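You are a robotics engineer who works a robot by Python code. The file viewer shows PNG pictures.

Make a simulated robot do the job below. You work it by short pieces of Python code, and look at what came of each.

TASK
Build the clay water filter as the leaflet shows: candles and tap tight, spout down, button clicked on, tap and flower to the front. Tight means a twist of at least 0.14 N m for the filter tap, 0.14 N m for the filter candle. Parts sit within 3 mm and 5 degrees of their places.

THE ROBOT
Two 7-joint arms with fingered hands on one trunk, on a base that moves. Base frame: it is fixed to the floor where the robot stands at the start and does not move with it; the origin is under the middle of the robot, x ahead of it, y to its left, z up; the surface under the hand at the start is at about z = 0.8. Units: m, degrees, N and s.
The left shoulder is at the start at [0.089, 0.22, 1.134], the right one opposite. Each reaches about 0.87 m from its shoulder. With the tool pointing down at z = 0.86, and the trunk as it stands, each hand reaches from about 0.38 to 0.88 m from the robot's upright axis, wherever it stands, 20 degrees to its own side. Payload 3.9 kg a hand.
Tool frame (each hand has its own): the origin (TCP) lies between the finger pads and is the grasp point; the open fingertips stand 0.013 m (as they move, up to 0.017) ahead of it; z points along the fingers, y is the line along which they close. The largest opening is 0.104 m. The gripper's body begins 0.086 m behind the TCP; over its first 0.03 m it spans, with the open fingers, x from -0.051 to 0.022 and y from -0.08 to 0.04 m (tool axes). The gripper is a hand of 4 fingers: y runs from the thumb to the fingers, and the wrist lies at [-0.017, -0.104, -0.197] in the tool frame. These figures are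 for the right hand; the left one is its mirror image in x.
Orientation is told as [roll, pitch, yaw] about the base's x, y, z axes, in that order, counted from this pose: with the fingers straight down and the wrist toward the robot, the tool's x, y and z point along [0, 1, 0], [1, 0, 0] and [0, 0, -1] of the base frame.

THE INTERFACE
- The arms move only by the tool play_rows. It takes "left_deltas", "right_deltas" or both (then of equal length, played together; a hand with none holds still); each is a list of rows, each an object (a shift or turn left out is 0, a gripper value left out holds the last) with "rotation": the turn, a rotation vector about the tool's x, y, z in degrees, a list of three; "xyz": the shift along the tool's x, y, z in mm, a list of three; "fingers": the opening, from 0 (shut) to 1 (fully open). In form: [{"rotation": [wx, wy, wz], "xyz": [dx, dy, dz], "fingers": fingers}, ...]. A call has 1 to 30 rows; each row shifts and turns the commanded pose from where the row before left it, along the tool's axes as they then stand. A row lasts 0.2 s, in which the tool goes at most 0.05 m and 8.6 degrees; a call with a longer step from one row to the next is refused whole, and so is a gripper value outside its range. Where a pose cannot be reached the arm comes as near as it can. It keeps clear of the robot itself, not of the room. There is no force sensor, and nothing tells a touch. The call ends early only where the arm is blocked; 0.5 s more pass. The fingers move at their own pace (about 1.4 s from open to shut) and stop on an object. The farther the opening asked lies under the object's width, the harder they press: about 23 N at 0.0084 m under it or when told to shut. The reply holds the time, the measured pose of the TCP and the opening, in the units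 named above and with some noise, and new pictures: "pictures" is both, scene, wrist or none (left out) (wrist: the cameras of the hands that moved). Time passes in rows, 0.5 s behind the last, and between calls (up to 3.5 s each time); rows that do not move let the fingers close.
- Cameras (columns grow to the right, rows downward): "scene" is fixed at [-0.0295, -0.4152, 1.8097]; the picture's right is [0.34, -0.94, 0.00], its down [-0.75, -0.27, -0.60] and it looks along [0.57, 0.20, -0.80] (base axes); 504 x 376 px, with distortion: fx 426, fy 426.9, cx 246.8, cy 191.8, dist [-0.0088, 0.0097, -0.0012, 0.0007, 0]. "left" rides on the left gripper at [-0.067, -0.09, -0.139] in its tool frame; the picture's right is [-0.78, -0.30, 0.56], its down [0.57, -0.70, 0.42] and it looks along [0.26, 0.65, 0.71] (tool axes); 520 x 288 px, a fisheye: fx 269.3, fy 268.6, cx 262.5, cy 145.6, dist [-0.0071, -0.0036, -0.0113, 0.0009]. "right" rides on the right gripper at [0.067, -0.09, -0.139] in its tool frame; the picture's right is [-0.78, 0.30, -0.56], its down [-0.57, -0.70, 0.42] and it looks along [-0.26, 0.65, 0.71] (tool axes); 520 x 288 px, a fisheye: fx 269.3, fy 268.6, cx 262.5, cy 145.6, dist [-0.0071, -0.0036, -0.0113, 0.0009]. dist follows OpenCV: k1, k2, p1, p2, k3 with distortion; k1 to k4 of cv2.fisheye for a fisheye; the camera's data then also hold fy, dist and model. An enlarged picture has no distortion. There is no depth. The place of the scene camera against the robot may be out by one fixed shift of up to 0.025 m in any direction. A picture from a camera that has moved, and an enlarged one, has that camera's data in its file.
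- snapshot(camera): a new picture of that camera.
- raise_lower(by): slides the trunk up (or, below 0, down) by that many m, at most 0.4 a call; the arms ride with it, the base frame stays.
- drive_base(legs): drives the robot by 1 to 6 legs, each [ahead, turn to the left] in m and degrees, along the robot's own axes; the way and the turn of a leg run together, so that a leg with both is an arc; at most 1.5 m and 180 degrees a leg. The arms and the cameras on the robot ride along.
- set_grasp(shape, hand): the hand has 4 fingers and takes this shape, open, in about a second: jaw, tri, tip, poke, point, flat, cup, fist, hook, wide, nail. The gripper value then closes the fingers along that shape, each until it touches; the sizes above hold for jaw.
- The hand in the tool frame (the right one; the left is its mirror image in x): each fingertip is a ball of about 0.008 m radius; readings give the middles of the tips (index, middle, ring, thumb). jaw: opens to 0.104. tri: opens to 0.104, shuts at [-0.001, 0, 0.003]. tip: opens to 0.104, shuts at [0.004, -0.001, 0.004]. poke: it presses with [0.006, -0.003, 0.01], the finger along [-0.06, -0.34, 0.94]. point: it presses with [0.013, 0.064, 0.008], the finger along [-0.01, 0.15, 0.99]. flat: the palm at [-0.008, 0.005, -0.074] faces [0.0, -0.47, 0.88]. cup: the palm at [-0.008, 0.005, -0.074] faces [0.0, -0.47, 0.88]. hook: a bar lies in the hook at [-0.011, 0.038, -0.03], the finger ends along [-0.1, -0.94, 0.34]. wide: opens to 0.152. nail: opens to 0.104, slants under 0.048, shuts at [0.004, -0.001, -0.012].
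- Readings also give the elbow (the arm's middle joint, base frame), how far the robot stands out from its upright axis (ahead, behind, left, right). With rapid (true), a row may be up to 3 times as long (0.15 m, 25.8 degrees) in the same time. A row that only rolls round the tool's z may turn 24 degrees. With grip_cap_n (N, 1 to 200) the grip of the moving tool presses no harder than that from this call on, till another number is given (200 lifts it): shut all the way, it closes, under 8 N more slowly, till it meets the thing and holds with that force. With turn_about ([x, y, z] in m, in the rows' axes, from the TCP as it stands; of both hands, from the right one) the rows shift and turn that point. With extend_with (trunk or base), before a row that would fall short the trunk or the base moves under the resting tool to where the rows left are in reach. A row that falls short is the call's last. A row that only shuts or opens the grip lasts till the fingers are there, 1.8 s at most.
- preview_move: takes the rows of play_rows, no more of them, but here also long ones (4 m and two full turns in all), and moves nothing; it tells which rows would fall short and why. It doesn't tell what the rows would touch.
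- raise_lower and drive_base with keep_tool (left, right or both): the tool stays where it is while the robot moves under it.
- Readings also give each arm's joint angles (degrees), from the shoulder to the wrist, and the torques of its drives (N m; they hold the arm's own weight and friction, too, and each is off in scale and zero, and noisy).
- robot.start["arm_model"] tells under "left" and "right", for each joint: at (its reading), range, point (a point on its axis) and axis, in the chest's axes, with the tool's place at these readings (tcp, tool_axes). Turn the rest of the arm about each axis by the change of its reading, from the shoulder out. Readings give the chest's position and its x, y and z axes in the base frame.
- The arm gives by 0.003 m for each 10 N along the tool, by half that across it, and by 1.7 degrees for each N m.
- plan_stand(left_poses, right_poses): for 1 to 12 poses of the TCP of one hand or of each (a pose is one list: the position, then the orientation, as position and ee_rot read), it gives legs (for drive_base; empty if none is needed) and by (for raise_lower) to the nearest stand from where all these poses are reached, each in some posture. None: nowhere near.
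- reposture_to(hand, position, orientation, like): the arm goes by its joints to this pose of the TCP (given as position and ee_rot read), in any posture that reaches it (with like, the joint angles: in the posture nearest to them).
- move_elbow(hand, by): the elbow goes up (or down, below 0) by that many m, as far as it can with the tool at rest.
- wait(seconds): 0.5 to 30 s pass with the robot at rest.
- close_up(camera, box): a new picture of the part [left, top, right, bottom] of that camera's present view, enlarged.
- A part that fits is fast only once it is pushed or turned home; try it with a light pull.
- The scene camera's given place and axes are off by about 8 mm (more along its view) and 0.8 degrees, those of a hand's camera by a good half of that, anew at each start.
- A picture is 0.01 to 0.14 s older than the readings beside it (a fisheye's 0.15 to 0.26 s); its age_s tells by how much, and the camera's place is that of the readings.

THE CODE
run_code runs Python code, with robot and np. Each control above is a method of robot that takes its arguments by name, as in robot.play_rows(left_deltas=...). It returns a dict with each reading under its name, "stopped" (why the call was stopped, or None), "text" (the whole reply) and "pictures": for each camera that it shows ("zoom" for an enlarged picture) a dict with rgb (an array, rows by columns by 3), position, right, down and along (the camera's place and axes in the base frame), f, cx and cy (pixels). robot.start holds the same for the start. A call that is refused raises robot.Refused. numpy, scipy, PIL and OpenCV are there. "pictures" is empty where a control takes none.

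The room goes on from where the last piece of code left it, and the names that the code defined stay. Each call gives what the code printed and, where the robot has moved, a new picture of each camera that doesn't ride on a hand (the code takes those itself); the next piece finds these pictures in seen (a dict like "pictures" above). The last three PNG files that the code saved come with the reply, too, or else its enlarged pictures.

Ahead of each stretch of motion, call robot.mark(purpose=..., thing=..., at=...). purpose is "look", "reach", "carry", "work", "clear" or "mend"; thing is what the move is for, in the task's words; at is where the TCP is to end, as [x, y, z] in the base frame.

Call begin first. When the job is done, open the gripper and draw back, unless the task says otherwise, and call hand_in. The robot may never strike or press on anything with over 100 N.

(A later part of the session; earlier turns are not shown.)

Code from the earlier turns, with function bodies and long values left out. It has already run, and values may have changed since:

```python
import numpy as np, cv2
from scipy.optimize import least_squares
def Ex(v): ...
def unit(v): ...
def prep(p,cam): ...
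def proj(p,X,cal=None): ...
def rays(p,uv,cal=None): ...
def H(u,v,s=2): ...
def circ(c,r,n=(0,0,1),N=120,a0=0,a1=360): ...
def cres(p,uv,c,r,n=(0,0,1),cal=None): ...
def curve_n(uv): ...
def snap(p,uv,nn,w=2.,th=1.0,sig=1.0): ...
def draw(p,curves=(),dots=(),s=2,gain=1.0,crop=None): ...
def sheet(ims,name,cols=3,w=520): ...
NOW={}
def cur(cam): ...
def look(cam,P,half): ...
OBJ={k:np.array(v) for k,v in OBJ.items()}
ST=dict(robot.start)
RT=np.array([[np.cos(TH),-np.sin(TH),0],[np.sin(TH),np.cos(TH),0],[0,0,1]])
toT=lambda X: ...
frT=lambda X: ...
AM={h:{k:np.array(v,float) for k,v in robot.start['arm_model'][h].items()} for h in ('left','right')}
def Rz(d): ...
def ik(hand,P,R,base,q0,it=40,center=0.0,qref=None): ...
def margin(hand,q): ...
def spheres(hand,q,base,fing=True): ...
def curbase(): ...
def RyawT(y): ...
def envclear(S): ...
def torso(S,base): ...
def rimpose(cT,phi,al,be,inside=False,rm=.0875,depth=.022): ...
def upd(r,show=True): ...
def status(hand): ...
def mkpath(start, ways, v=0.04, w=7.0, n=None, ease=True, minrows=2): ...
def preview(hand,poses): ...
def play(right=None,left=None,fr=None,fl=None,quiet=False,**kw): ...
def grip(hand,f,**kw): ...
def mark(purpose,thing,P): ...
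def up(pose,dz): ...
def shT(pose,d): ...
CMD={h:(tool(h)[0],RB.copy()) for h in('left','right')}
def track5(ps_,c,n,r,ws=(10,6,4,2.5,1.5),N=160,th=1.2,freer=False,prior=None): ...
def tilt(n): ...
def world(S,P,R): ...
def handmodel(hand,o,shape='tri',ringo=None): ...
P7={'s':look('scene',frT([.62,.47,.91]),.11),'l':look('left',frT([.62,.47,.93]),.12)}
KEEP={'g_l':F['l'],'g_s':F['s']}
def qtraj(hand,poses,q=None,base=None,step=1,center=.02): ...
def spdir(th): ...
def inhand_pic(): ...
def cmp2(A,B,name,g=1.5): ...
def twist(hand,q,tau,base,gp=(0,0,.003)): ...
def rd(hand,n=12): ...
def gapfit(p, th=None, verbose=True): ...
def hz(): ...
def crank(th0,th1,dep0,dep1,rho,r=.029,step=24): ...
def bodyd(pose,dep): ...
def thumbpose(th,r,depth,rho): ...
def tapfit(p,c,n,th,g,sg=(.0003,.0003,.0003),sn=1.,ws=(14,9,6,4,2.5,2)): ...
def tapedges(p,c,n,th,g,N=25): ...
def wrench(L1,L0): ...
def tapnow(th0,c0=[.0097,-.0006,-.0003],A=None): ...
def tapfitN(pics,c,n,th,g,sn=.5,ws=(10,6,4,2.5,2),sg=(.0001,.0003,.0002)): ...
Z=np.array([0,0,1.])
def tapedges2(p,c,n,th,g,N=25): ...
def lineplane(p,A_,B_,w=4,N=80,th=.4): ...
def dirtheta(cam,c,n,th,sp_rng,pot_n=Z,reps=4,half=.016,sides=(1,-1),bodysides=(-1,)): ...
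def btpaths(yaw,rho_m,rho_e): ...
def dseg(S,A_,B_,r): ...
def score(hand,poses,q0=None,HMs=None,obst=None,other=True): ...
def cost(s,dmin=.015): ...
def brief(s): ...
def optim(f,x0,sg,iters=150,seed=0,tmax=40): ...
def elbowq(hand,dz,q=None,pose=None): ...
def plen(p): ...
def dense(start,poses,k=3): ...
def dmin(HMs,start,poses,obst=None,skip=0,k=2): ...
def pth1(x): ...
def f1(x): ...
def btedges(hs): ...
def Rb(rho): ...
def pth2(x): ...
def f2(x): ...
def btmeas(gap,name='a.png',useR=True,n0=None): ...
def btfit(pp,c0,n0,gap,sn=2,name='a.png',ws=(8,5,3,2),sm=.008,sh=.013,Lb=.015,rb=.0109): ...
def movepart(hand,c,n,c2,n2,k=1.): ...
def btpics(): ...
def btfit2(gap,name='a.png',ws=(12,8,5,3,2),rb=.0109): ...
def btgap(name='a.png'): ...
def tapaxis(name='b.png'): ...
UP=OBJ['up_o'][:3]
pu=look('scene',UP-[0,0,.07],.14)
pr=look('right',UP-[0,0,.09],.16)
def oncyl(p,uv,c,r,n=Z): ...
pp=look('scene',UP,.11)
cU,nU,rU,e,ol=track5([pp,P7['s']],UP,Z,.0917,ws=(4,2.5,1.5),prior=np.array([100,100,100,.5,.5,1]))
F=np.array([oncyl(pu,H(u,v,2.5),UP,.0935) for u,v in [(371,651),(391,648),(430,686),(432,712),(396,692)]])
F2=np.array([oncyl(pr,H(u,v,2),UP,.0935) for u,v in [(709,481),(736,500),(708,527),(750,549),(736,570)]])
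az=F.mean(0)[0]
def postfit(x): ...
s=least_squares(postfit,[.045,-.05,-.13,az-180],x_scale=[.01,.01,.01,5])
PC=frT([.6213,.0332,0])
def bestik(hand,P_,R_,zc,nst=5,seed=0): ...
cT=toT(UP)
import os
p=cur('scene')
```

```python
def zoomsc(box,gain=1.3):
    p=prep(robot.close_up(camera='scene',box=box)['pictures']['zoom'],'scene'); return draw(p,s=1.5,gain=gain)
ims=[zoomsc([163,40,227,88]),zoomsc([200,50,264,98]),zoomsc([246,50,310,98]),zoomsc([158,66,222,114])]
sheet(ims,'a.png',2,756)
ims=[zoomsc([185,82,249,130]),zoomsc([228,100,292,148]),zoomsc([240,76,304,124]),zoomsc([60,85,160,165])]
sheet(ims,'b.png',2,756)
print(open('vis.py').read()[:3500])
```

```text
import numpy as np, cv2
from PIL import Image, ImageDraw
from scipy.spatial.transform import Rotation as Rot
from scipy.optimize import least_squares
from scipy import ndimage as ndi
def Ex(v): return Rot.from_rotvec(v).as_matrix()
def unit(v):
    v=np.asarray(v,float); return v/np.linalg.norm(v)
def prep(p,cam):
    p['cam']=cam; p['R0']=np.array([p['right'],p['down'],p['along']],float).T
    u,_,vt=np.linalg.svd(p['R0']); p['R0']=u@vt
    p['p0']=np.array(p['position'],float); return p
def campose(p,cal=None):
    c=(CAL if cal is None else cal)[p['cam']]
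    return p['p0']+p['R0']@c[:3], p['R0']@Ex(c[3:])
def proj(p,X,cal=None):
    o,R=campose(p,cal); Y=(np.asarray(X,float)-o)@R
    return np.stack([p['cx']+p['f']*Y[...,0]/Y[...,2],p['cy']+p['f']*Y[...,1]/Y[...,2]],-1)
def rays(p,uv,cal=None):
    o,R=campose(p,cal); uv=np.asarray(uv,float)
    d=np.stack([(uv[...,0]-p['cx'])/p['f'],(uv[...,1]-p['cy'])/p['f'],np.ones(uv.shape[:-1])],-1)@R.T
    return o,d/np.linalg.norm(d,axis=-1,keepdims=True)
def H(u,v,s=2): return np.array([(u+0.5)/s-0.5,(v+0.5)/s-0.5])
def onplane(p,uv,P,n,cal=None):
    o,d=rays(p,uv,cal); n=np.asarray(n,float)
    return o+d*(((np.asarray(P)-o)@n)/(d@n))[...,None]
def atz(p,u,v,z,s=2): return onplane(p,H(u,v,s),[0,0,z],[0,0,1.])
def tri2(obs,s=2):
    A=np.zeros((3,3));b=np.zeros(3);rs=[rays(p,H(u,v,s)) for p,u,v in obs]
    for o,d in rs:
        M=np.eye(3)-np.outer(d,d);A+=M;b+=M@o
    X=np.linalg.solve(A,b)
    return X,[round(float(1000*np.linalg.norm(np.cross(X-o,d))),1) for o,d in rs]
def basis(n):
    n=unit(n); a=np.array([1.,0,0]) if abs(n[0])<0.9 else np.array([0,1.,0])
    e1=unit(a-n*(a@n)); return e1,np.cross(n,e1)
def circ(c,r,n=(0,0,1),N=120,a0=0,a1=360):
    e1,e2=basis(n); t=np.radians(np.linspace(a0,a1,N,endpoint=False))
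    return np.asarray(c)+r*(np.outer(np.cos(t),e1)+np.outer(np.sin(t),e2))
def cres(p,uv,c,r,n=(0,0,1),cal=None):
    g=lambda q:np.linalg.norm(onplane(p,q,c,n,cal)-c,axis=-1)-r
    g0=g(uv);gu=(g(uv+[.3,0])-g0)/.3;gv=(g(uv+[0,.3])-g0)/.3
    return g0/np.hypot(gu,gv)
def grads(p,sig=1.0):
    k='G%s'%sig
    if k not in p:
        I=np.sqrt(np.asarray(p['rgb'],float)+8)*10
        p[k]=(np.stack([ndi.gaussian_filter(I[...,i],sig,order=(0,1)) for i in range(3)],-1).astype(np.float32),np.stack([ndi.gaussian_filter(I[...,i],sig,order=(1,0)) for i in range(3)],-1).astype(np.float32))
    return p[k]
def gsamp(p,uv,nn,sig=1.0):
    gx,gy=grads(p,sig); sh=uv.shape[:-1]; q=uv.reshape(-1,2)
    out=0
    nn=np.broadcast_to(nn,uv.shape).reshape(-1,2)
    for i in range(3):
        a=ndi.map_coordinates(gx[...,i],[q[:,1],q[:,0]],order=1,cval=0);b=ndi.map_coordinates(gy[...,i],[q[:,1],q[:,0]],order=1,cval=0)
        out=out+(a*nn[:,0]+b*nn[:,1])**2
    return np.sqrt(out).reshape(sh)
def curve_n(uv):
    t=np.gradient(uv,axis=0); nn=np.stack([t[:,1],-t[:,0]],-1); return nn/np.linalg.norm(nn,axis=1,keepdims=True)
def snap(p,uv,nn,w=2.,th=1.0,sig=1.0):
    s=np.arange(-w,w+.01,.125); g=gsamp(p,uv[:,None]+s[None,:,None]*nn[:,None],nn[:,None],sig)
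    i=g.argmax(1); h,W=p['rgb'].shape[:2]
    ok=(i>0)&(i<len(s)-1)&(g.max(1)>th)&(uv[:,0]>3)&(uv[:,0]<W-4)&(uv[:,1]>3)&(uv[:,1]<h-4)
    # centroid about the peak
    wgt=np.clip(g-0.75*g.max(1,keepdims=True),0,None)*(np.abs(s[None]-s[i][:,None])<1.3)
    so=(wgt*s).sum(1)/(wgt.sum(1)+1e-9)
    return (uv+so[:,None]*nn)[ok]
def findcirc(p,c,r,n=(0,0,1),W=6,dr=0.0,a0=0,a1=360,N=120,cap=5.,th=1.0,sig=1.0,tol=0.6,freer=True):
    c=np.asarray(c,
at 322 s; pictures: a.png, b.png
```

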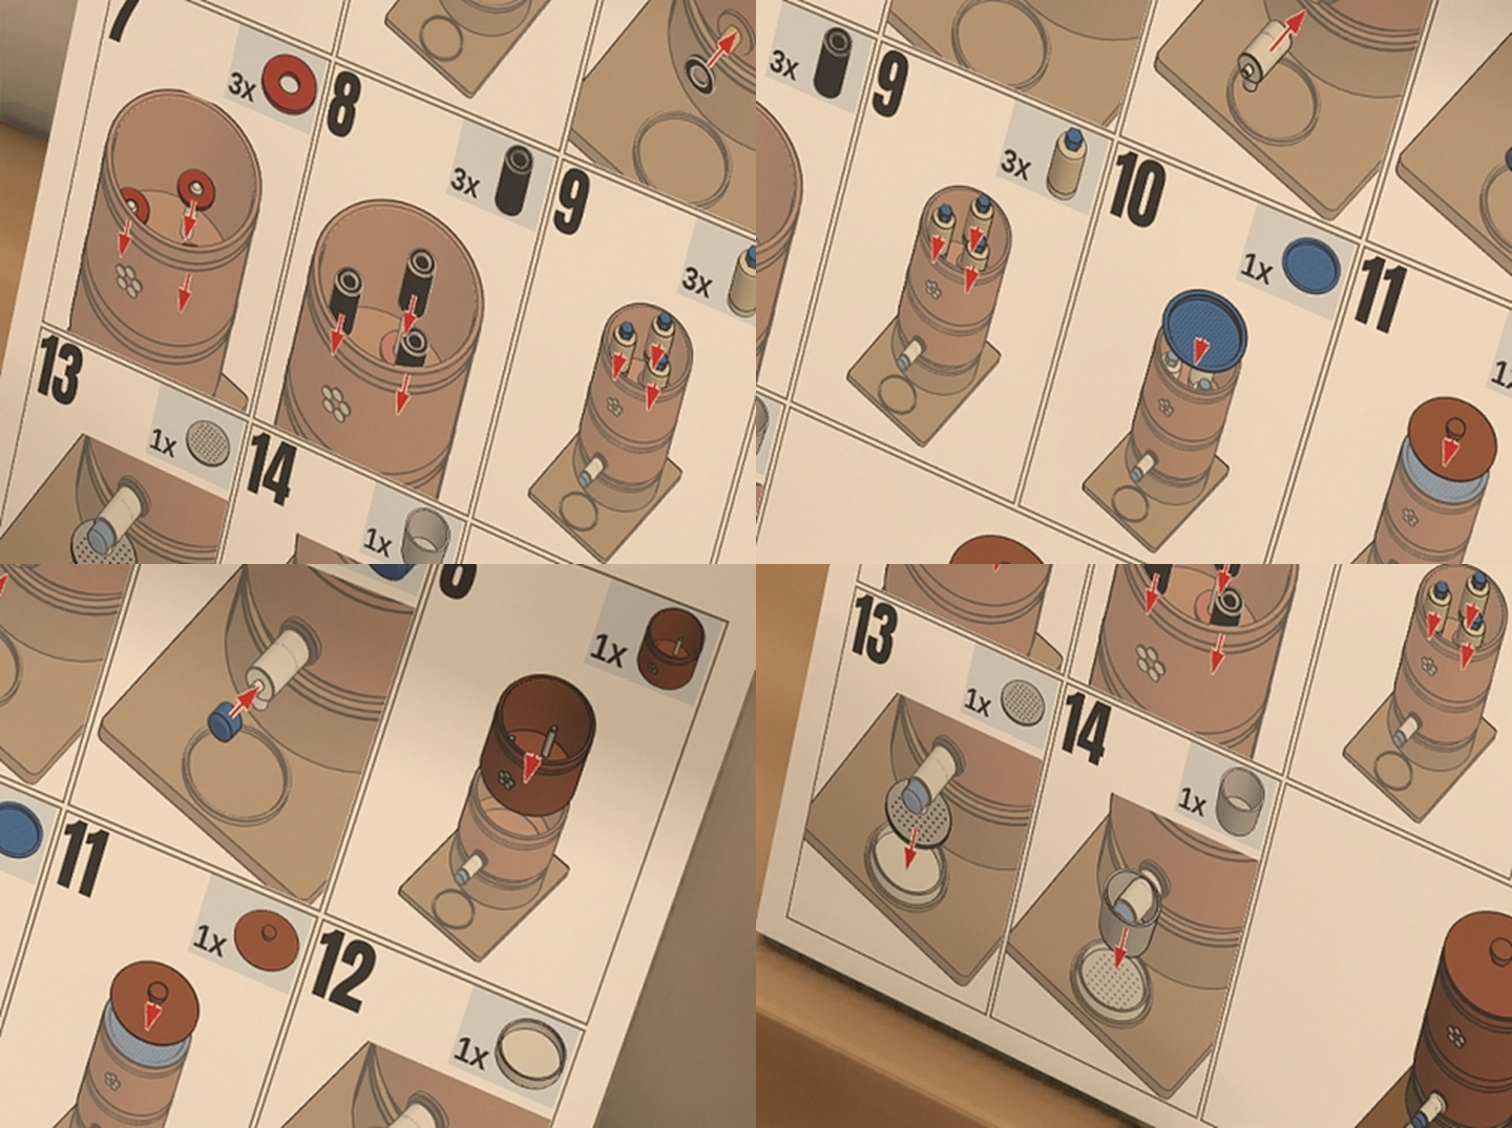

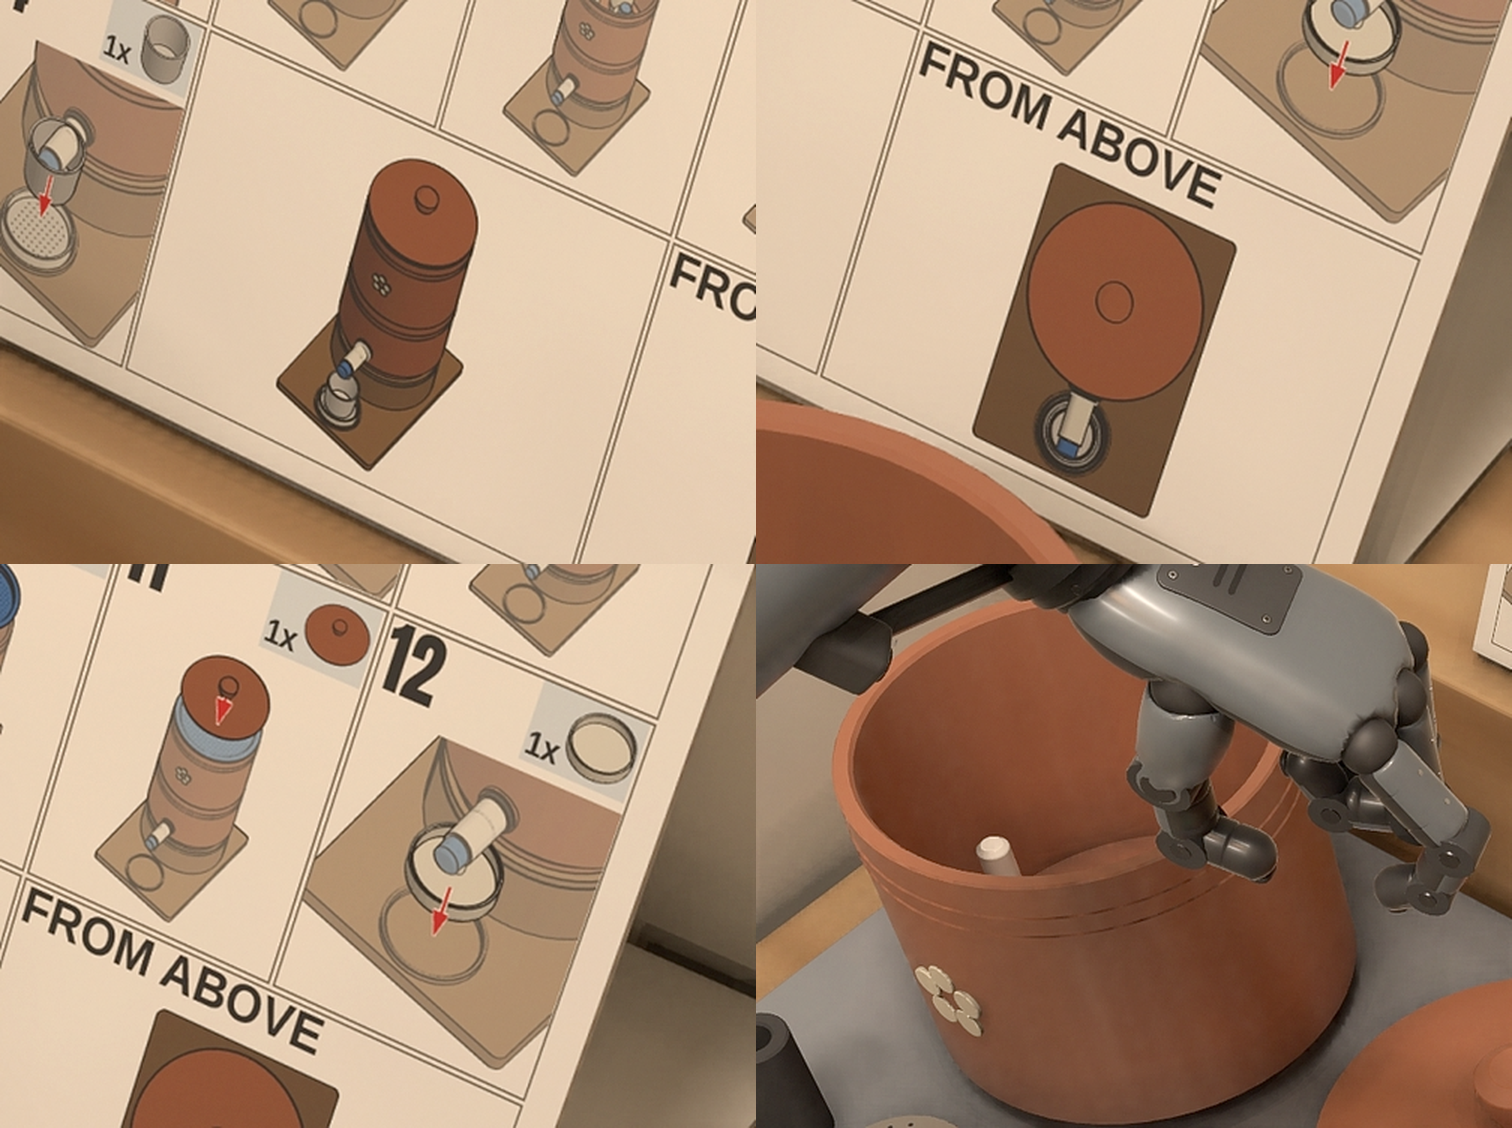

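```python
print(toT(UP),toT(PC), AM['left']['range'].tolist())
UT=toT(UP); PT_=toT(PC)
b0=curbase()
def qsim(hand,poses,q,b):
    Q=[q];E=0;cl=[1,1]
    for P_,R_ in poses:
        q,e=ik(hand,P_,R_,b,q,it=12,center=.02); Q.append(q);E=max(E,e); S=spheres(hand,q,b); cl=np.minimum(cl,[envclear(S),torso(S,b)])
    Q=np.array(Q); return dict(e=E,m=min(margin(hand,x) for x in Q[1:]),q6=np.abs(Q[1:,5]).min(),dq=np.abs(np.diff(Q,axis=0)).max(),tot=np.abs(np.diff(Q,axis=0)).sum(),env=cl[0],torso=cl[1],q=q,Q=Q)
for dz in (.05,.08,.11):
  b=b0+[0,0,0,dz]
  for phi in (-90,-105,-120,-135,-150):
    st=up(CMD['left'],dz); G=rimpose(UT,phi,19,0,True,.0875,.047)
    p1=mkpath(st,[up(G,.09),G]); s1=qsim('left',p1,np.array(ST['left_joint angles']),b)
    G2=rimpose([PT_[0],PT_[1],1.16],phi,19,0,True,.0875,.047)
    p2=mkpath(G,[up(G,.12),shT(G2,[0,.22,.04]),up(G2,.04),G2]); s2=qsim('left',p2,s1['q'],b)
    print(dz,phi,{k:np.round(s1[k],3).tolist() for k in('e','m','q6','tot','env')},np.round(s1['q']),'|',{k:np.round(s2[k],3).tolist() for k in('e','m','q6','tot','env','torso')},np.round(s2['q']))
```

```text
[0.6206 0.4719 0.9659] [0.6213 0.0332 0.    ] [[-66.0, 170.0], [-23.0, 147.0], [-147.0, 147.0], [2.0, 144.0], [-164.0, 164.0], [-115.0, 115.0], [-172.0, 172.0]]
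0.05 -90 {'e': 0.015, 'm': 7.648, 'q6': 79.456, 'tot': 292.819, 'env': 0.1} [  74.   15.  -59.   10.   92.  -79. -101.] | {'e': 0.014, 'm': 8.361, 'q6': 80.629, 'tot': 292.877, 'env': 0.104, 'torso': 0.085} [ 97. -10. -57.  26.  90. -83. -51.]
0.05 -105 {'e': 0.0, 'm': 17.4, 'q6': 86.319, 'tot': 250.746, 'env': 0.118} [  67.   21.  -48.   27.   79.  -86. -107.] | {'e': 0.0, 'm': 11.988, 'q6': 87.935, 'tot': 319.902, 'env': 0.124, 'torso': 0.081} [ 97. -10. -55.  29.  91. -88. -63.]
0.05 -120 {'e': 0.0, 'm': 13.686, 'q6': 89.219, 'tot': 239.886, 'env': 0.149} [  61.   30.  -50.   44.   80.  -91. -114.] | {'e': 0.0, 'm': 9.701, 'q6': 90.739, 'tot': 264.408, 'env': 0.155, 'torso': 0.102} [ 93.  -2. -60.  46.  96. -91. -70.]
0.05 -135 {'e': 0.0, 'm': 10.437, 'q6': 89.16, 'tot': 252.31, 'env': 0.151} [  59.   35.  -54.   53.   82.  -94. -126.] | {'e': 0.0, 'm': 7.642, 'q6': 93.121, 'tot': 257.051, 'env': 0.152, 'torso': 0.11} [ 92.   4. -64.  56. 101. -93. -80.]
0.05 -150 {'e': 0.0, 'm': 7.734, 'q6': 89.049, 'tot': 275.979, 'env': 0.129} [  59.   39.  -58.   58.   83.  -95. -139.] | {'e': 0.0, 'm': 6.16, 'q6': 95.247, 'tot': 255.033, 'env': 0.132, 'torso': 0.117} [ 93.   9. -68.  63. 106. -95. -91.]
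0.08 -90 {'e': 0.024, 'm': 7.363, 'q6': 76.803, 'tot': 296.544, 'env': 0.109} [  72.   14.  -60.    9.   92.  -77. -102.] | {'e': 0.024, 'm': 2.0, 'q6': 78.102, 'tot': 528.069, 'env': 0.112, 'torso': 0.078} [ 95. -11. -60.  26.  90. -81. -51.]
0.08 -105 {'e': 0.008, 'm': 11.522, 'q6': 81.077, 'tot': 302.096, 'env': 0.125} [  71.   16.  -60.   14.   90.  -81. -114.] | {'e': 0.002, 'm': 12.763, 'q6': 82.188, 'tot': 312.068, 'env': 0.126, 'torso': 0.087} [ 96. -10. -62.  28.  96. -84. -64.]
0.08 -120 {'e': 0.0, 'm': 15.446, 'q6': 87.678, 'tot': 258.716, 'env': 0.149} [  62.   25.  -51.   34.   79.  -88. -119.] | {'e': 0.0, 'm': 11.434, 'q6': 89.077, 'tot': 279.005, 'env': 0.155, 'torso': 0.103} [ 90.  -3. -61.  46.  93. -89. -70.]
0.08 -135 {'e': 0.0, 'm': 12.091, 'q6': 89.156, 'tot': 263.849, 'env': 0.151} [  59.   31.  -54.   46.   80.  -91. -129.] | {'e': 0.0, 'm': 9.396, 'q6': 91.637, 'tot': 265.42, 'env': 0.152, 'torso': 0.111} [ 89.   3. -64.  55.  98. -92. -80.]
0.08 -150 {'e': 0.0, 'm': 9.298, 'q6': 89.046, 'tot': 283.135, 'env': 0.129} [  58.   36.  -58.   52.   81.  -92. -141.] | {'e': 0.0, 'm': 7.98, 'q6': 93.607, 'tot': 262.243, 'env': 0.132, 'torso': 0.118} [ 89.   8. -68.  63. 103. -94. -92.]
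0.11 -90 {'e': 0.032, 'm': 24.446, 'q6': 73.816, 'tot': 259.401, 'env': 0.116} [ 65.  22. -62.  27.  91. -74. -94.] | {'e': 0.027, 'm': 6.322, 'q6': 75.119, 'tot': 295.96, 'env': 0.119, 'torso': 0.073} [ 95. -17. -61.  16.  92. -78. -57.]
0.11 -105 {'e': 0.02, 'm': 7.473, 'q6': 78.354, 'tot': 313.874, 'env': 0.137} [  69.   13.  -62.    9.   92.  -78. -116.] | {'e': 0.015, 'm': 7.473, 'q6': 79.668, 'tot': 324.687, 'env': 0.138, 'torso': 0.078} [ 95. -14. -62.  21.  95. -82. -68.]
0.11 -120 {'e': 0.005, 'm': 17.113, 'q6': 82.344, 'tot': 308.283, 'env': 0.154} [  64.   21.  -61.   26.   87.  -82. -123.] | {'e': 0.0, 'm': 17.913, 'q6': 83.807, 'tot': 296.808, 'env': 0.155, 'torso': 0.101} [ 89.  -4. -65.  44.  95. -86. -72.]
0.11 -135 {'e': 0.0, 'm': 13.657, 'q6': 87.546, 'tot': 285.397, 'env': 0.151} [  60.   25.  -55.   35.   79.  -88. -134.] | {'e': 0.0, 'm': 11.101, 'q6': 89.298, 'tot': 282.903, 'env': 0.152, 'torso': 0.109} [ 86.   1. -65.  54.  95. -90. -81.]
0.11 -150 {'e': 0.0, 'm': 10.721, 'q6': 89.043, 'tot': 297.706, 'env': 0.129} [  58.   31.  -59.   44.   80.  -89. -145.] | {'e': 0.0, 'm': 9.77, 'q6': 90.865, 'tot': 273.34, 'env': 0.132, 'torso': 0.116} [ 86.   6. -68.  62.  99. -93. -93.]
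at 322 s; pictures: none, as the robot has not moved
```

```python
def scan(hand,pts,zcs,yaws):
    for name,P_ in pts.items():
        print(hand,name,P_)
        for zc in zcs:
            print('   zc',zc,[int(bestik(hand,frT(P_),RyawT(y),zc)[0]) for y in yaws])
yr=list(range(-60,181,30)); print(yr)
scan('right',{'w1':[.445,-.164,.822],'w3':[.445,-.313,.822],'over':[.62,.03,1.2],'post':[.62,.03,1.09],'slC':[.69,-.28,.86]},(1.25,1.33,1.41),yr)
```

```text
[-60, -30, 0, 30, 60, 90, 120, 150, 180]
right w1 [0.445, -0.164, 0.822]
   zc 1.25 [7, 21, 15, 16, 17, 23, 32, 36, 27]
   zc 1.33 [19, 35, 30, 31, 30, 35, 44, 39, 30]
   zc 1.41 [31, 49, 46, 49, 46, 51, 55, 41, 33]
right w3 [0.445, -0.313, 0.822]
   zc 1.25 [24, 18, 21, 21, 27, 37, 43, 31, 24]
   zc 1.33 [33, 32, 35, 39, 38, 48, 44, 34, 26]
   zc 1.41 [43, 47, 47, 47, 53, 58, 44, 34, 19]
right over [0.62, 0.03, 1.2]
   zc 1.25 [16, 21, 29, 30, 38, 35, 19, 2, -99]
   zc 1.33 [19, 23, 27, 28, 34, 42, 25, 8, -99]
   zc 1.41 [20, 23, 29, 29, 35, 48, 30, 13, 2]
right post [0.62, 0.03, 1.09]
   zc 1.25 [20, 23, 27, 28, 34, 44, 26, 11, 2]
   zc 1.33 [20, 23, 30, 30, 36, 48, 31, 15, 2]
   zc 1.41 [18, 24, 35, 37, 41, 53, 35, 18, 3]
right slC [0.69, -0.28, 0.86]
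   zc 1.25 [36, 49, 52, -1, -1, -1, -99, -99, -99]
   zc 1.33 [42, 62, 63, -1, -1, -99, -99, -99, -99]
   zc 1.41 [51, 60, 60, -1, -99, -99, -99, -99, -99]
at 322 s; pictures: none, as the robot has not moved
```

```python
for phi in (-105,-115,-125,-135):
    st=CMD['left']; G=rimpose(UT,phi,19,0,True,.0875,.047)
    p1=mkpath(st,[up(G,.085),G]); s1=qsim('left',p1,np.array(ST['left_joint angles']),b0)
    b=b0+[0,0,0,.17]
    G2=rimpose([PT_[0],PT_[1],1.16],phi,19,0,True,.0875,.047)
    p2=mkpath(up(G,.17),[shT(G2,[0,.22,.04]),up(G2,.04),G2]); s2=qsim('left',p2,s1['q'],b)
    print(phi,{k:np.round(s1[k],3).tolist() for k in('e','m','q6','tot','env')},np.round(s1['q']),'|',{k:np.round(s2[k],3).tolist() for k in('e','m','q6','tot','env','torso')},np.round(s2['q']))
G=rimpose(UT,-115,19,0,True,.0875,.047)
p1=mkpath(CMD['left'],[up(G,.085),G]); qtraj('left',p1); r=preview('left',p1)
HJ=handmodel('left',.0375,'jaw')
def dwall(S,c,ri,ro,z0,z1):
    rr=np.linalg.norm(S[:,:2]-np.asarray(c)[:2],axis=1); dr=np.maximum(ri-rr,rr-ro); dz=np.maximum(z0-S[:,2],S[:,2]-z1)
    return float((np.where((dr<0)&(dz<0),np.maximum(dr,dz),np.hypot(np.maximum(dr,0),np.maximum(dz,0)))-S[:,3]).min())
print([round(dwall(world(HJ,*p),UP,.0836,.0917,.8,.965)*1000,1) for p in p1])
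```

```text
-105 {'e': 0.0, 'm': 14.44, 'q6': 89.309, 'tot': 217.94, 'env': 0.118} [ 65.  29. -46.  43.  80. -92. -99.] | {'e': 0.009, 'm': 7.223, 'q6': 77.346, 'tot': 256.681, 'env': 0.202, 'torso': 0.077} [ 86. -13. -64.  28.  90. -77. -66.]
-115 {'e': 0.0, 'm': 11.923, 'q6': 89.171, 'tot': 221.932, 'env': 0.139} [  63.   33.  -49.   51.   82.  -94. -105.] | {'e': 0.0, 'm': 9.203, 'q6': 81.543, 'tot': 214.785, 'env': 0.193, 'torso': 0.081} [ 85. -14. -61.  28.  87. -82. -76.]
-125 {'e': 0.0, 'm': 9.617, 'q6': 89.162, 'tot': 229.551, 'env': 0.157} [  62.   37.  -50.   56.   84.  -96. -113.] | {'e': 0.0, 'm': 15.999, 'q6': 84.305, 'tot': 197.143, 'env': 0.179, 'torso': 0.094} [ 82.  -7. -64.  41.  88. -84. -79.]
-135 {'e': 0.0, 'm': 7.622, 'q6': 89.156, 'tot': 242.133, 'env': 0.152} [  61.   40.  -52.   60.   85.  -98. -121.] | {'e': 0.0, 'm': 15.819, 'q6': 86.544, 'tot': 191.391, 'env': 0.165, 'torso': 0.101} [ 81.  -3. -66.  49.  90. -87. -85.]
[[  47   37  -23   96   78  -89  -31    0]
 [  49   38  -24   92   81  -91  -38    0]
 [  52   39  -25   85   83  -94  -48    0]
 [  55   40  -27   79   85  -97  -57    0]
 [  58   40  -29   74   86  -99  -66    0]
 [  61   40  -32   68   86 -101  -74    0]
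 [  63   39  -35   64   86 -102  -82    0]
 [  65   39  -38   60   85 -103  -89    0]
 [  66   38  -41   58   84 -103  -96    0]
 [  66   37  -44   58   84 -103 -100    0]
 [  65   36  -46   56   83  -99 -102    0]
 [  63   34  -47   52   82  -96 -104    0]
 [  63   33  -49   51   82  -94 -105    0]]
preview: every row is in reach
left 
[145.3, 126.7, 105.7, 89.4, 77.5, 69.3, 60.6, 46.8, 34.0, 22.0, 12.1, 12.1, 11.3]
at 322 s; pictures: scene
```

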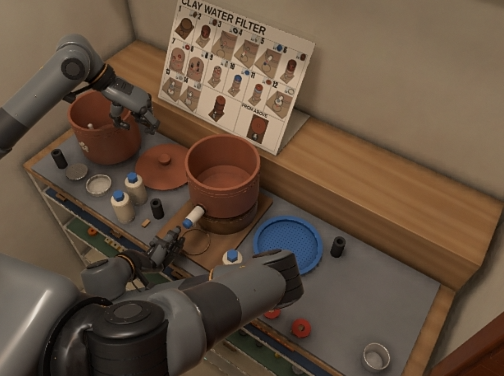

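```python
PHI=-122
G=rimpose(UT,PHI,19,0,True,.0875,.047)
mark('reach','upper pot',G[0])
r=robot.set_grasp(shape='jaw',hand='left'); upd(r)
p1=mkpath(CMD['left'],[up(G,.085),G],v=.04,w=7.5)
r=play(left=p1,fl=.36)
NOW.pop('scene',None)
ps_=[look('scene',UP,.12),look('left',UP,.14)]
c,n,rr,e,ol=track5(ps_,UP,Z,.0917,ws=(5,3,1.5)); print(toT(c),tilt(n),e)
sheet([draw(p,[circ(c,.0917,n)],s=1.5,gain=1.4) for p in ps_],'a.png',2,750)
```

```text
left t 326.5 T [0.5747 0.3967 0.9206] err(mm,T) [ 0.5 -1.   1.7] rot(T) [ 0.04  0.11 -0.23] open 0.0365 
   q [59.1, 32.0, -40.7, 53.5, 74.5, -99.8, -111.9] tau [21.59, 7.67, 5.95, 4.29, -0.39, -0.36, 0.08] elbow [0.26 0.39 1.16] chest 1.2514
[0.6211 0.4718 0.9666] [-0.52 -0.01] 0.2885156490821797
at 327 s; pictures: scene, a.png
```

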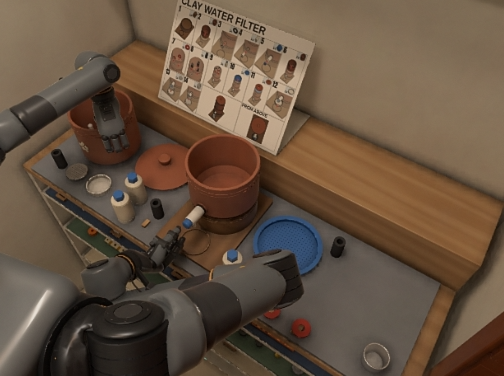

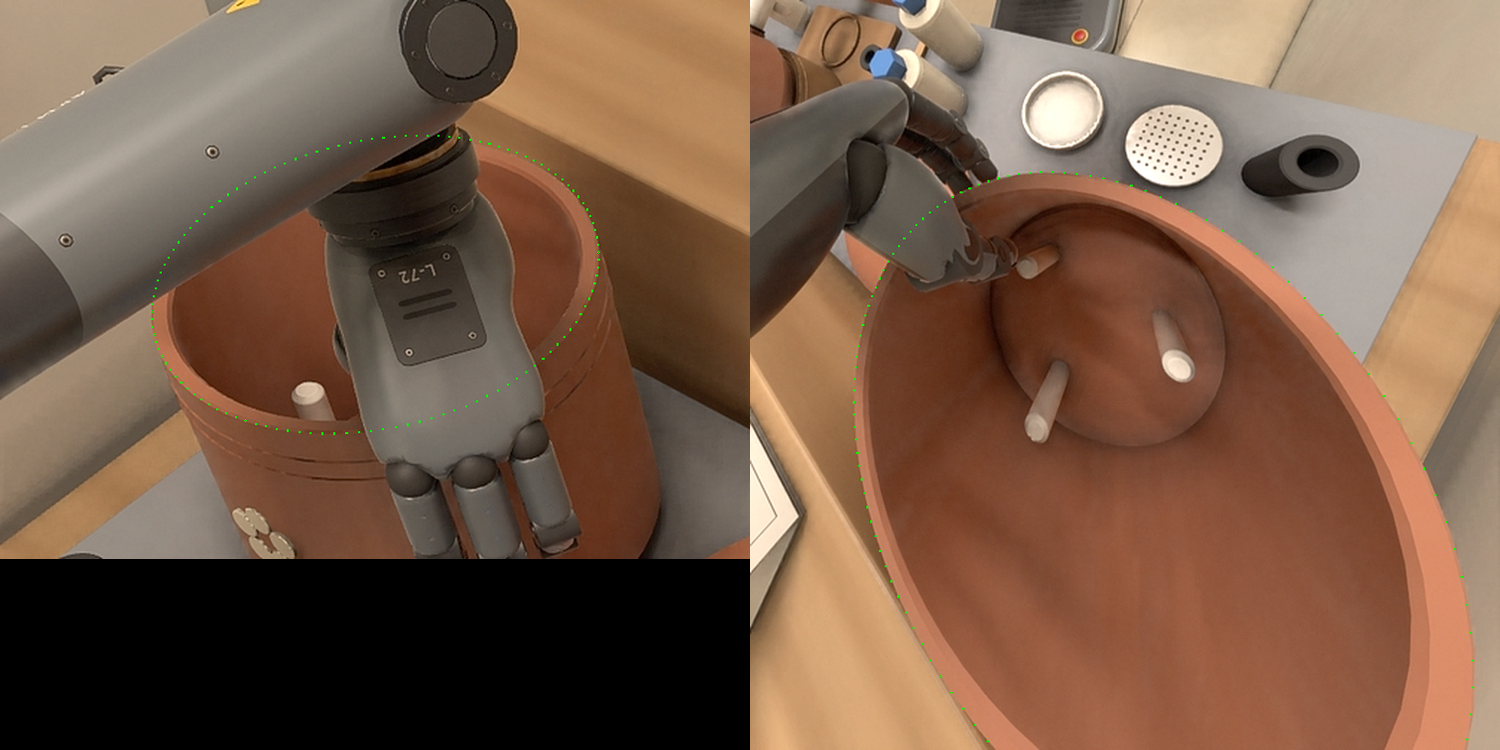

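```python
pl=ps_[1]; UC=c.copy(); KEEP['up_l']=pl; KEEP['up_s']=ps_[0]
for nm,P_,h in [('dish',[.48,.37,.828],.05),('grate',[.48,.47,.82],.05),('slA',[.48,.56,.86],.05)]:
    KEEP[nm+'_l']=look('left',frT(P_),h); KEEP[nm+'_s']=look('scene',frT(P_),h)
KEEP['posts_l']=look('left',UC-[0,0,.09],.075)
sheet([draw(KEEP[k],s=1.5,gain=1.3) for k in ['dish_l','grate_l','slA_l','dish_s','grate_s','slA_s']],'a.png',3,500)
draw(KEEP['posts_l'],s=2,gain=1.3).save('b.png'); print(KEEP['posts_l']['rgb'].shape)
```

```text
(520, 520, 3)
at 327 s; pictures: a.png, b.png
```

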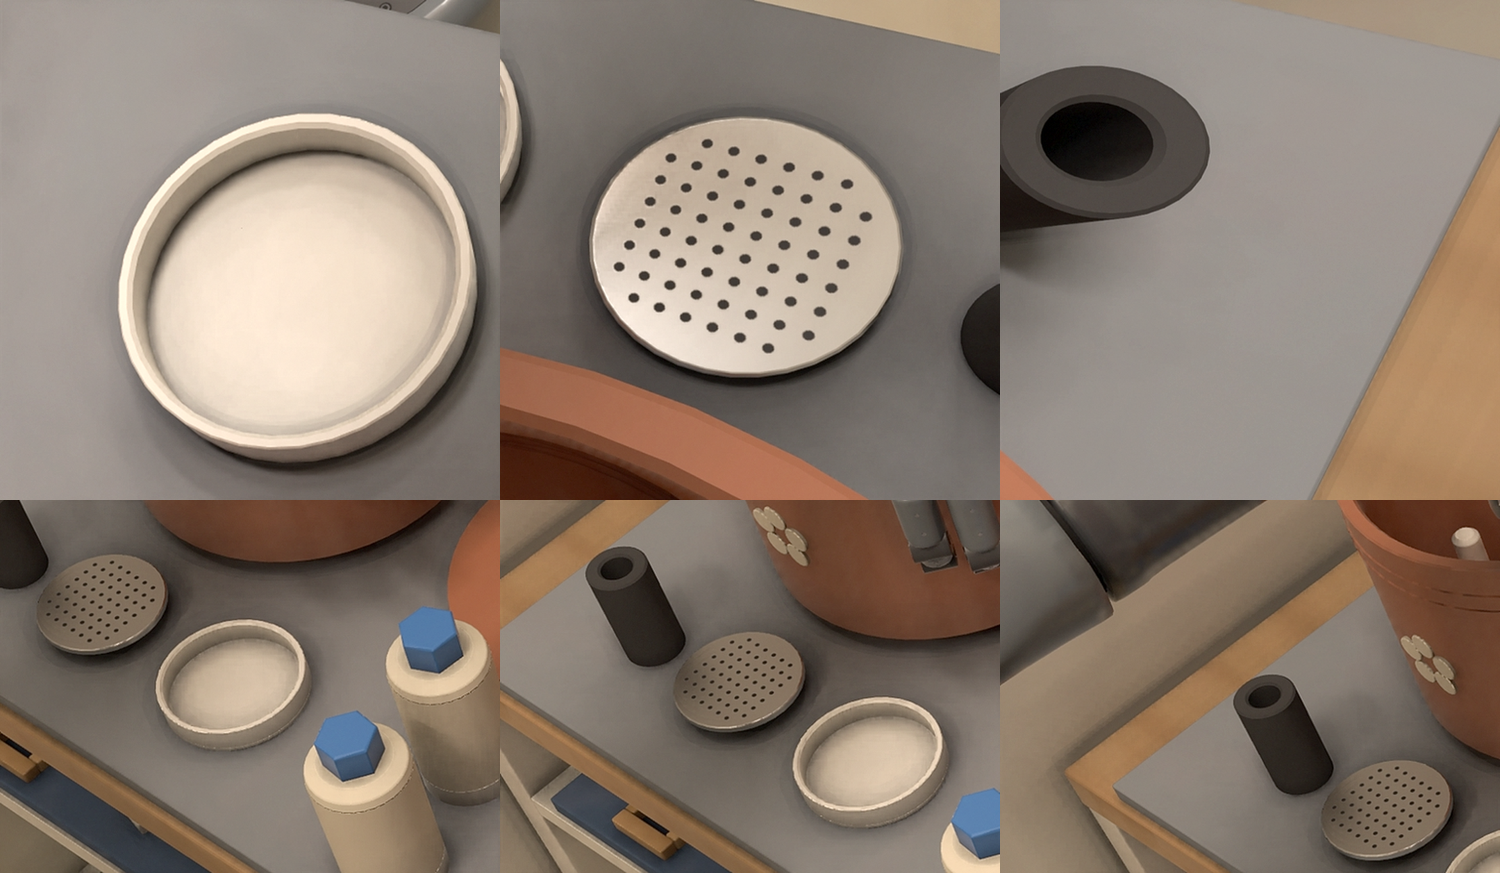

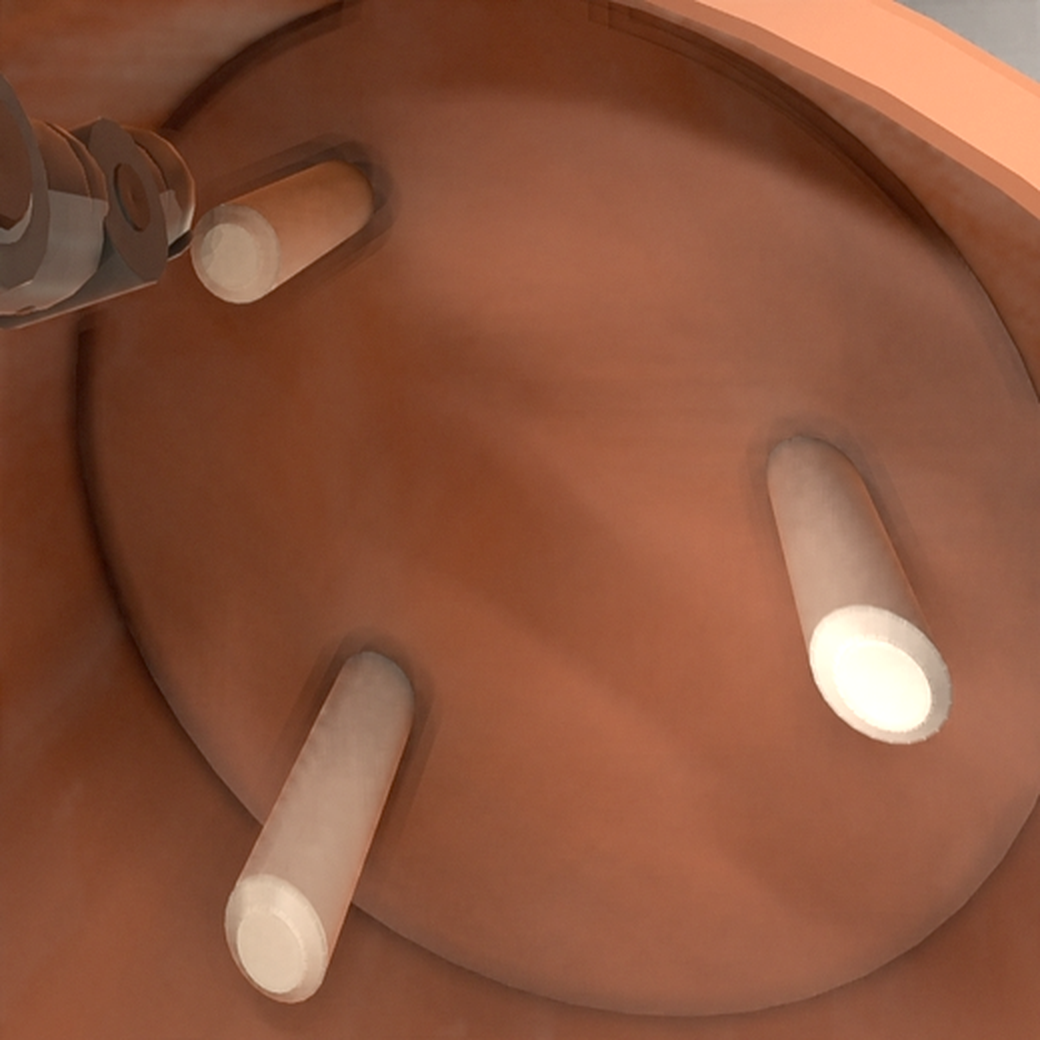

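```python
def postpts(c,n,az,rp,dz):
    e1=unit(frT([1,0,0])-n*(n@frT([1,0,0]))); e2=np.cross(n,e1); t=np.radians(az+np.array([0,120,240]))
    return c+n*dz+rp*(np.outer(np.cos(t),e1)+np.outer(np.sin(t),e2))
p=KEEP['posts_l']; obs=np.array([H(272,950),H(885,686),H(228,255)])
s=least_squares(lambda x:(proj(p,postpts(UC+[x[3],x[4],0],Z,*x[:3]))-obs).ravel().tolist()+[x[3]*300,x[4]*300],[0,.049,-.069,0,0],x_scale=[1,.001,.001,.001,.001]); print(np.round(s.x,4),np.round(s.fun,1))
KEEP['slA_l']=look('left',frT([.478,.53,.86]),.045)
KEEP['fl_s']=look('scene',UC+frT([-.09,0,-.076]),.03)
draw(KEEP['fl_s'],s=2,gain=1.3).save('b.png')
mark('reach','upper pot',G[0])
r=grip('left',0.)
NOW.pop('scene',None)
ps_=[look('scene',UP,.12),look('left',UP,.14)]
c,n,rr,e,ol=track5(ps_,UC,Z,.0917,ws=(5,3,1.5)); print(toT(c),tilt(n),e)
```

```text
[-0.3405  0.0498 -0.066   0.      0.0001] [-1.   0.7 -0.1 -0.8  1.3  0.2  0.   0. ]
left t 328.2 T [0.5765 0.4001 0.9184] err(mm,T) [ 2.3  2.4 -0.5] rot(T) [-0.43  0.21 -0.15] open 0.0034 
   q [59.3, 31.8, -40.6, 52.8, 74.8, -99.9, -112.3] tau [21.4, 5.44, 5.2, 4.48, -0.02, -0.54, 0.06] elbow [0.26 0.38 1.16] chest 1.2511
   tips [[-0.0074, 0.0096, 0.0049], [0.0105, 0.0105, 0.0042], [0.0303, 0.0048, -0.0004], [-0.0007, -0.0088, 0.0027]]
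[0.6227 0.4743 0.9634] [-0.37  0.27] 0.2889334107963111
at 328 s; pictures: scene, b.png
```

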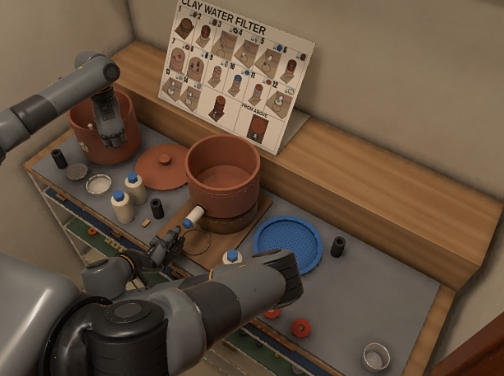

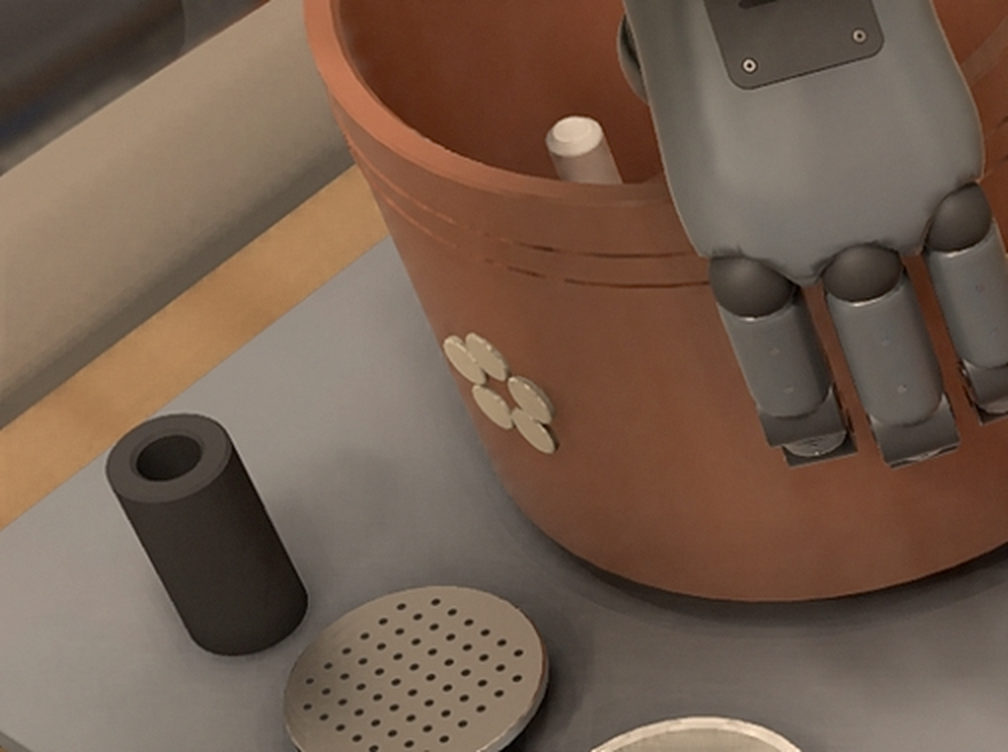

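```python
def trunk(by):
    z0=ST['chest position'][2]; r=robot.raise_lower(by=by); upd(r); dz=ST['chest position'][2]-z0
    for h in CMD: CMD[h]=up(CMD[h],by)
    print('dz',dz); status('left'); status('right'); return r
G2=rimpose([PT_[0],PT_[1],1.16],PHI,19,0,True,.0875,.047)
mark('carry','upper pot',G2[0])
r=trunk(.16)
NOW.pop('scene',None); c0=UC+[0,0,.16]
ps_=[look('scene',c0-[0,0,.05],.14),look('left',c0,.14)]
c,n,rr,e,ol=track5(ps_,c0,Z,.0917,ws=(25,16,10,6,3,1.5)); print(toT(c),tilt(n),e)
sheet([draw(p,[circ(c,.0917,n)],s=1.5,gain=1.4) for p in ps_],'a.png',2,750)
```

```text
dz 0.1640999999999999
left t 330.8 T [0.575  0.3994 1.077 ] err(mm,T) [ 0.8  1.7 -1.9] rot(T) [-0.33  0.26 -0.22] open 0.0058 
   q [58.7, 32.5, -41.3, 54.1, 75.4, -99.3, -111.7] tau [31.59, 10.26, 8.41, 7.35, -2.05, -0.34, 0.21] elbow [0.25 0.39 1.32] chest 1.4152
right t 330.8 T [0.4362 0.0344 1.0844] err(mm,T) [ 0.5 -1.  -1.2] rot(T) [-0.31  0.24  0.16] open 0.0238 
   q [53.4, 37.4, -109.3, 124.1, -8.6, -104.4, -47.4] tau [9.29, 2.29, 4.92, 4.27, -1.14, -0.66, -0.04] elbow [ 0.38 -0.26  1.28] chest 1.4152
[0.6209 0.4739 1.1194] [1.47 7.47] 0.6194542904096957
at 331 s; pictures: scene, a.png
```

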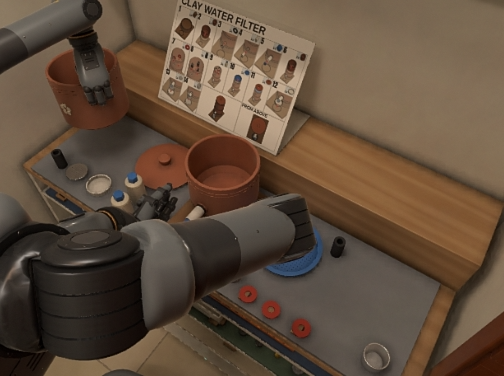

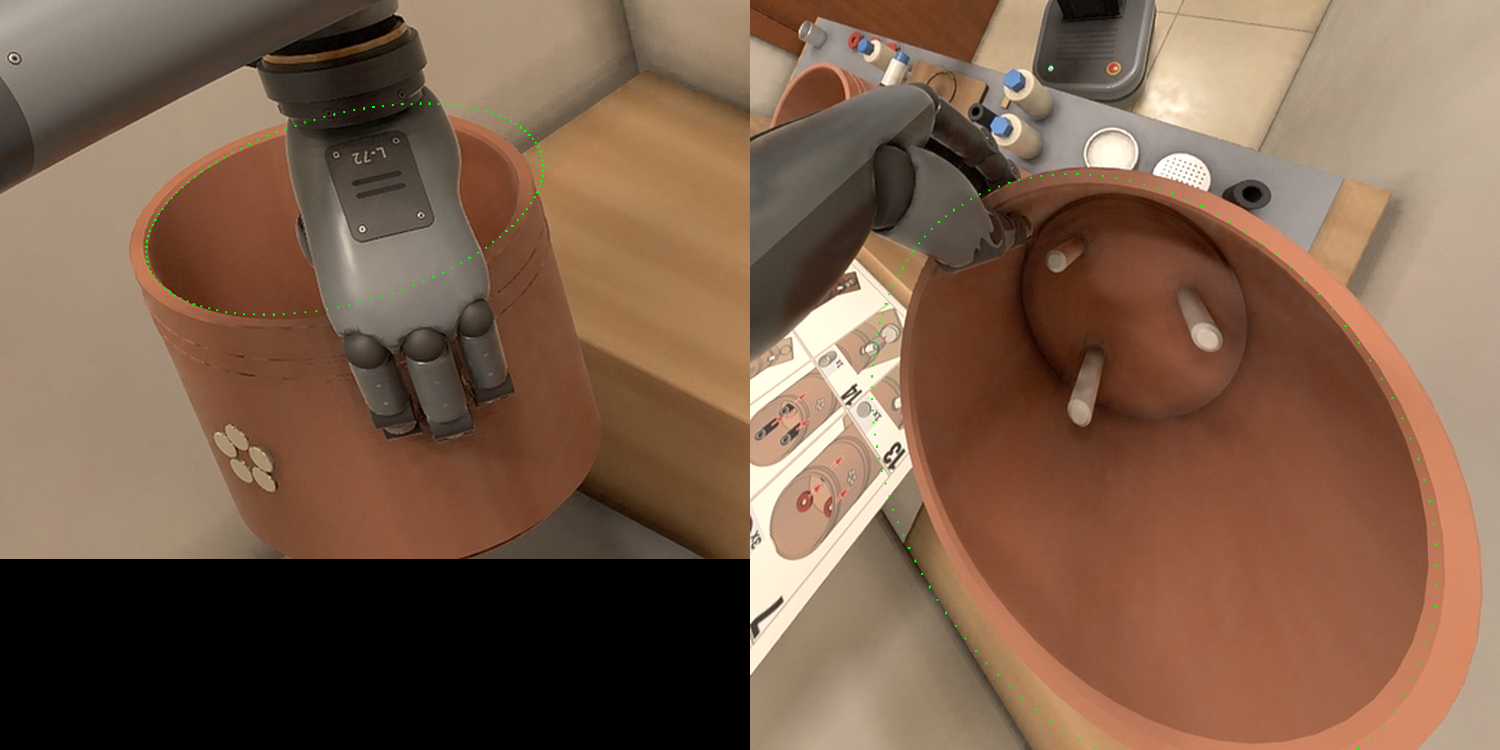

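```python
def potR(v): return Ex(v)@RT
def posts(c,R,dz=-.066,rp=.05): t=np.radians([0,120,240]); return c+np.c_[rp*np.cos(t),rp*np.sin(t),[dz]*3]@R.T
sc=750/520
pl=ps_[1]; psn=ps_[0]
ob=np.array([H(1079-750,412,sc),H(1208-750,337,sc),H(1056-750,262,sc)])
rl=np.array([H(u-750,v,sc) for u,v in [(902,370),(1120,167),(1482,590),(960,600),(1340,287)]]); rs=np.array([H(u,v,750/504) for u,v in [(130,245),(536,175),(250,326),(220,145)]])
def f(x):
    c=c0+x[:3]; R=potR(x[3:]); return np.r_[(proj(pl,posts(c,R))-ob).ravel(),cres(pl,rl,c,.0917,R[:,2]),cres(psn,rs,c,.0917,R[:,2])]
s=least_squares(f,np.zeros(6),x_scale=[.001]*3+[.01]*3); print(np.round(s.fun,1)); c=c0+s.x[:3]; Rp=potR(s.x[3:])
def yawT(R): x=toT(R[:,0]); return round(float(np.degrees(np.arctan2(x[1],x[0]))),2)
def upfit(ps_,c,Rp,ws=(4,2.5,1.5),cams=('left','right')):
    c2,n,rr,e,ol=track5(ps_,c,Rp[:,2],.0917,ws=ws); Rp=Ex(np.cross(Rp[:,2],n))@Rp
    # yaw from post tops
    for w in (5,3,1.5):
        D=[]
        for p in ps_:
            if p['cam'] not in cams: continue
            for i,X in enumerate(posts(c2,Rp,-.068)):
                uv=proj(p,circ(X,.006,n,24)); q=snap(p,uv,curve_n(uv),w,1.5)
                if len(q)>5: D.append((p,i,q))
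        if not D: break
        s=least_squares(lambda x:np.concatenate([cres(p,q,posts(c2+x[1:4]/1000,Rp@Rz(x[0]),-.068)[i],.006,n) for p,i,q in D]+[x[1:]]),np.zeros(4),loss='cauchy',f_scale=.7); Rp=Rp@Rz(s.x[0])
    print('pot',toT(c2),'tilt',tilt(n),'yaw',yawT(Rp),'res',round(e,2),'post off',np.round(s.x[1:],1) if D else None); return c2,Rp
c,Rp=upfit(ps_,c,Rp)
def potshow(ps_,c,Rp,name='a.png',extra=[]):
    sheet([draw(p,[circ(c,.0917,Rp[:,2]),np.vstack([circ(X,.006,Rp[:,2],16) for X in posts(c,Rp,-.068)])]+extra,s=750/p['rgb'].shape[1],gain=1.4) for p in ps_],name,2,750)
pr=cur('right'); potshow(ps_+[pr,look('scene',c-[0,0,.15],.07)],c,Rp)
```

```text
[-1.9  3.9 -0.7  2.3 -2.8 -0.3 -4.1  0.1 -0.7  5.6 -1.1  0.9  0.1 -1.4  0. ]
pot [0.6153 0.4771 1.1155] tilt [2.46 2.87] yaw 4.67 res 0.26 post off [ 0.4  0.1 -1.7]
at 331 s; pictures: a.png
```

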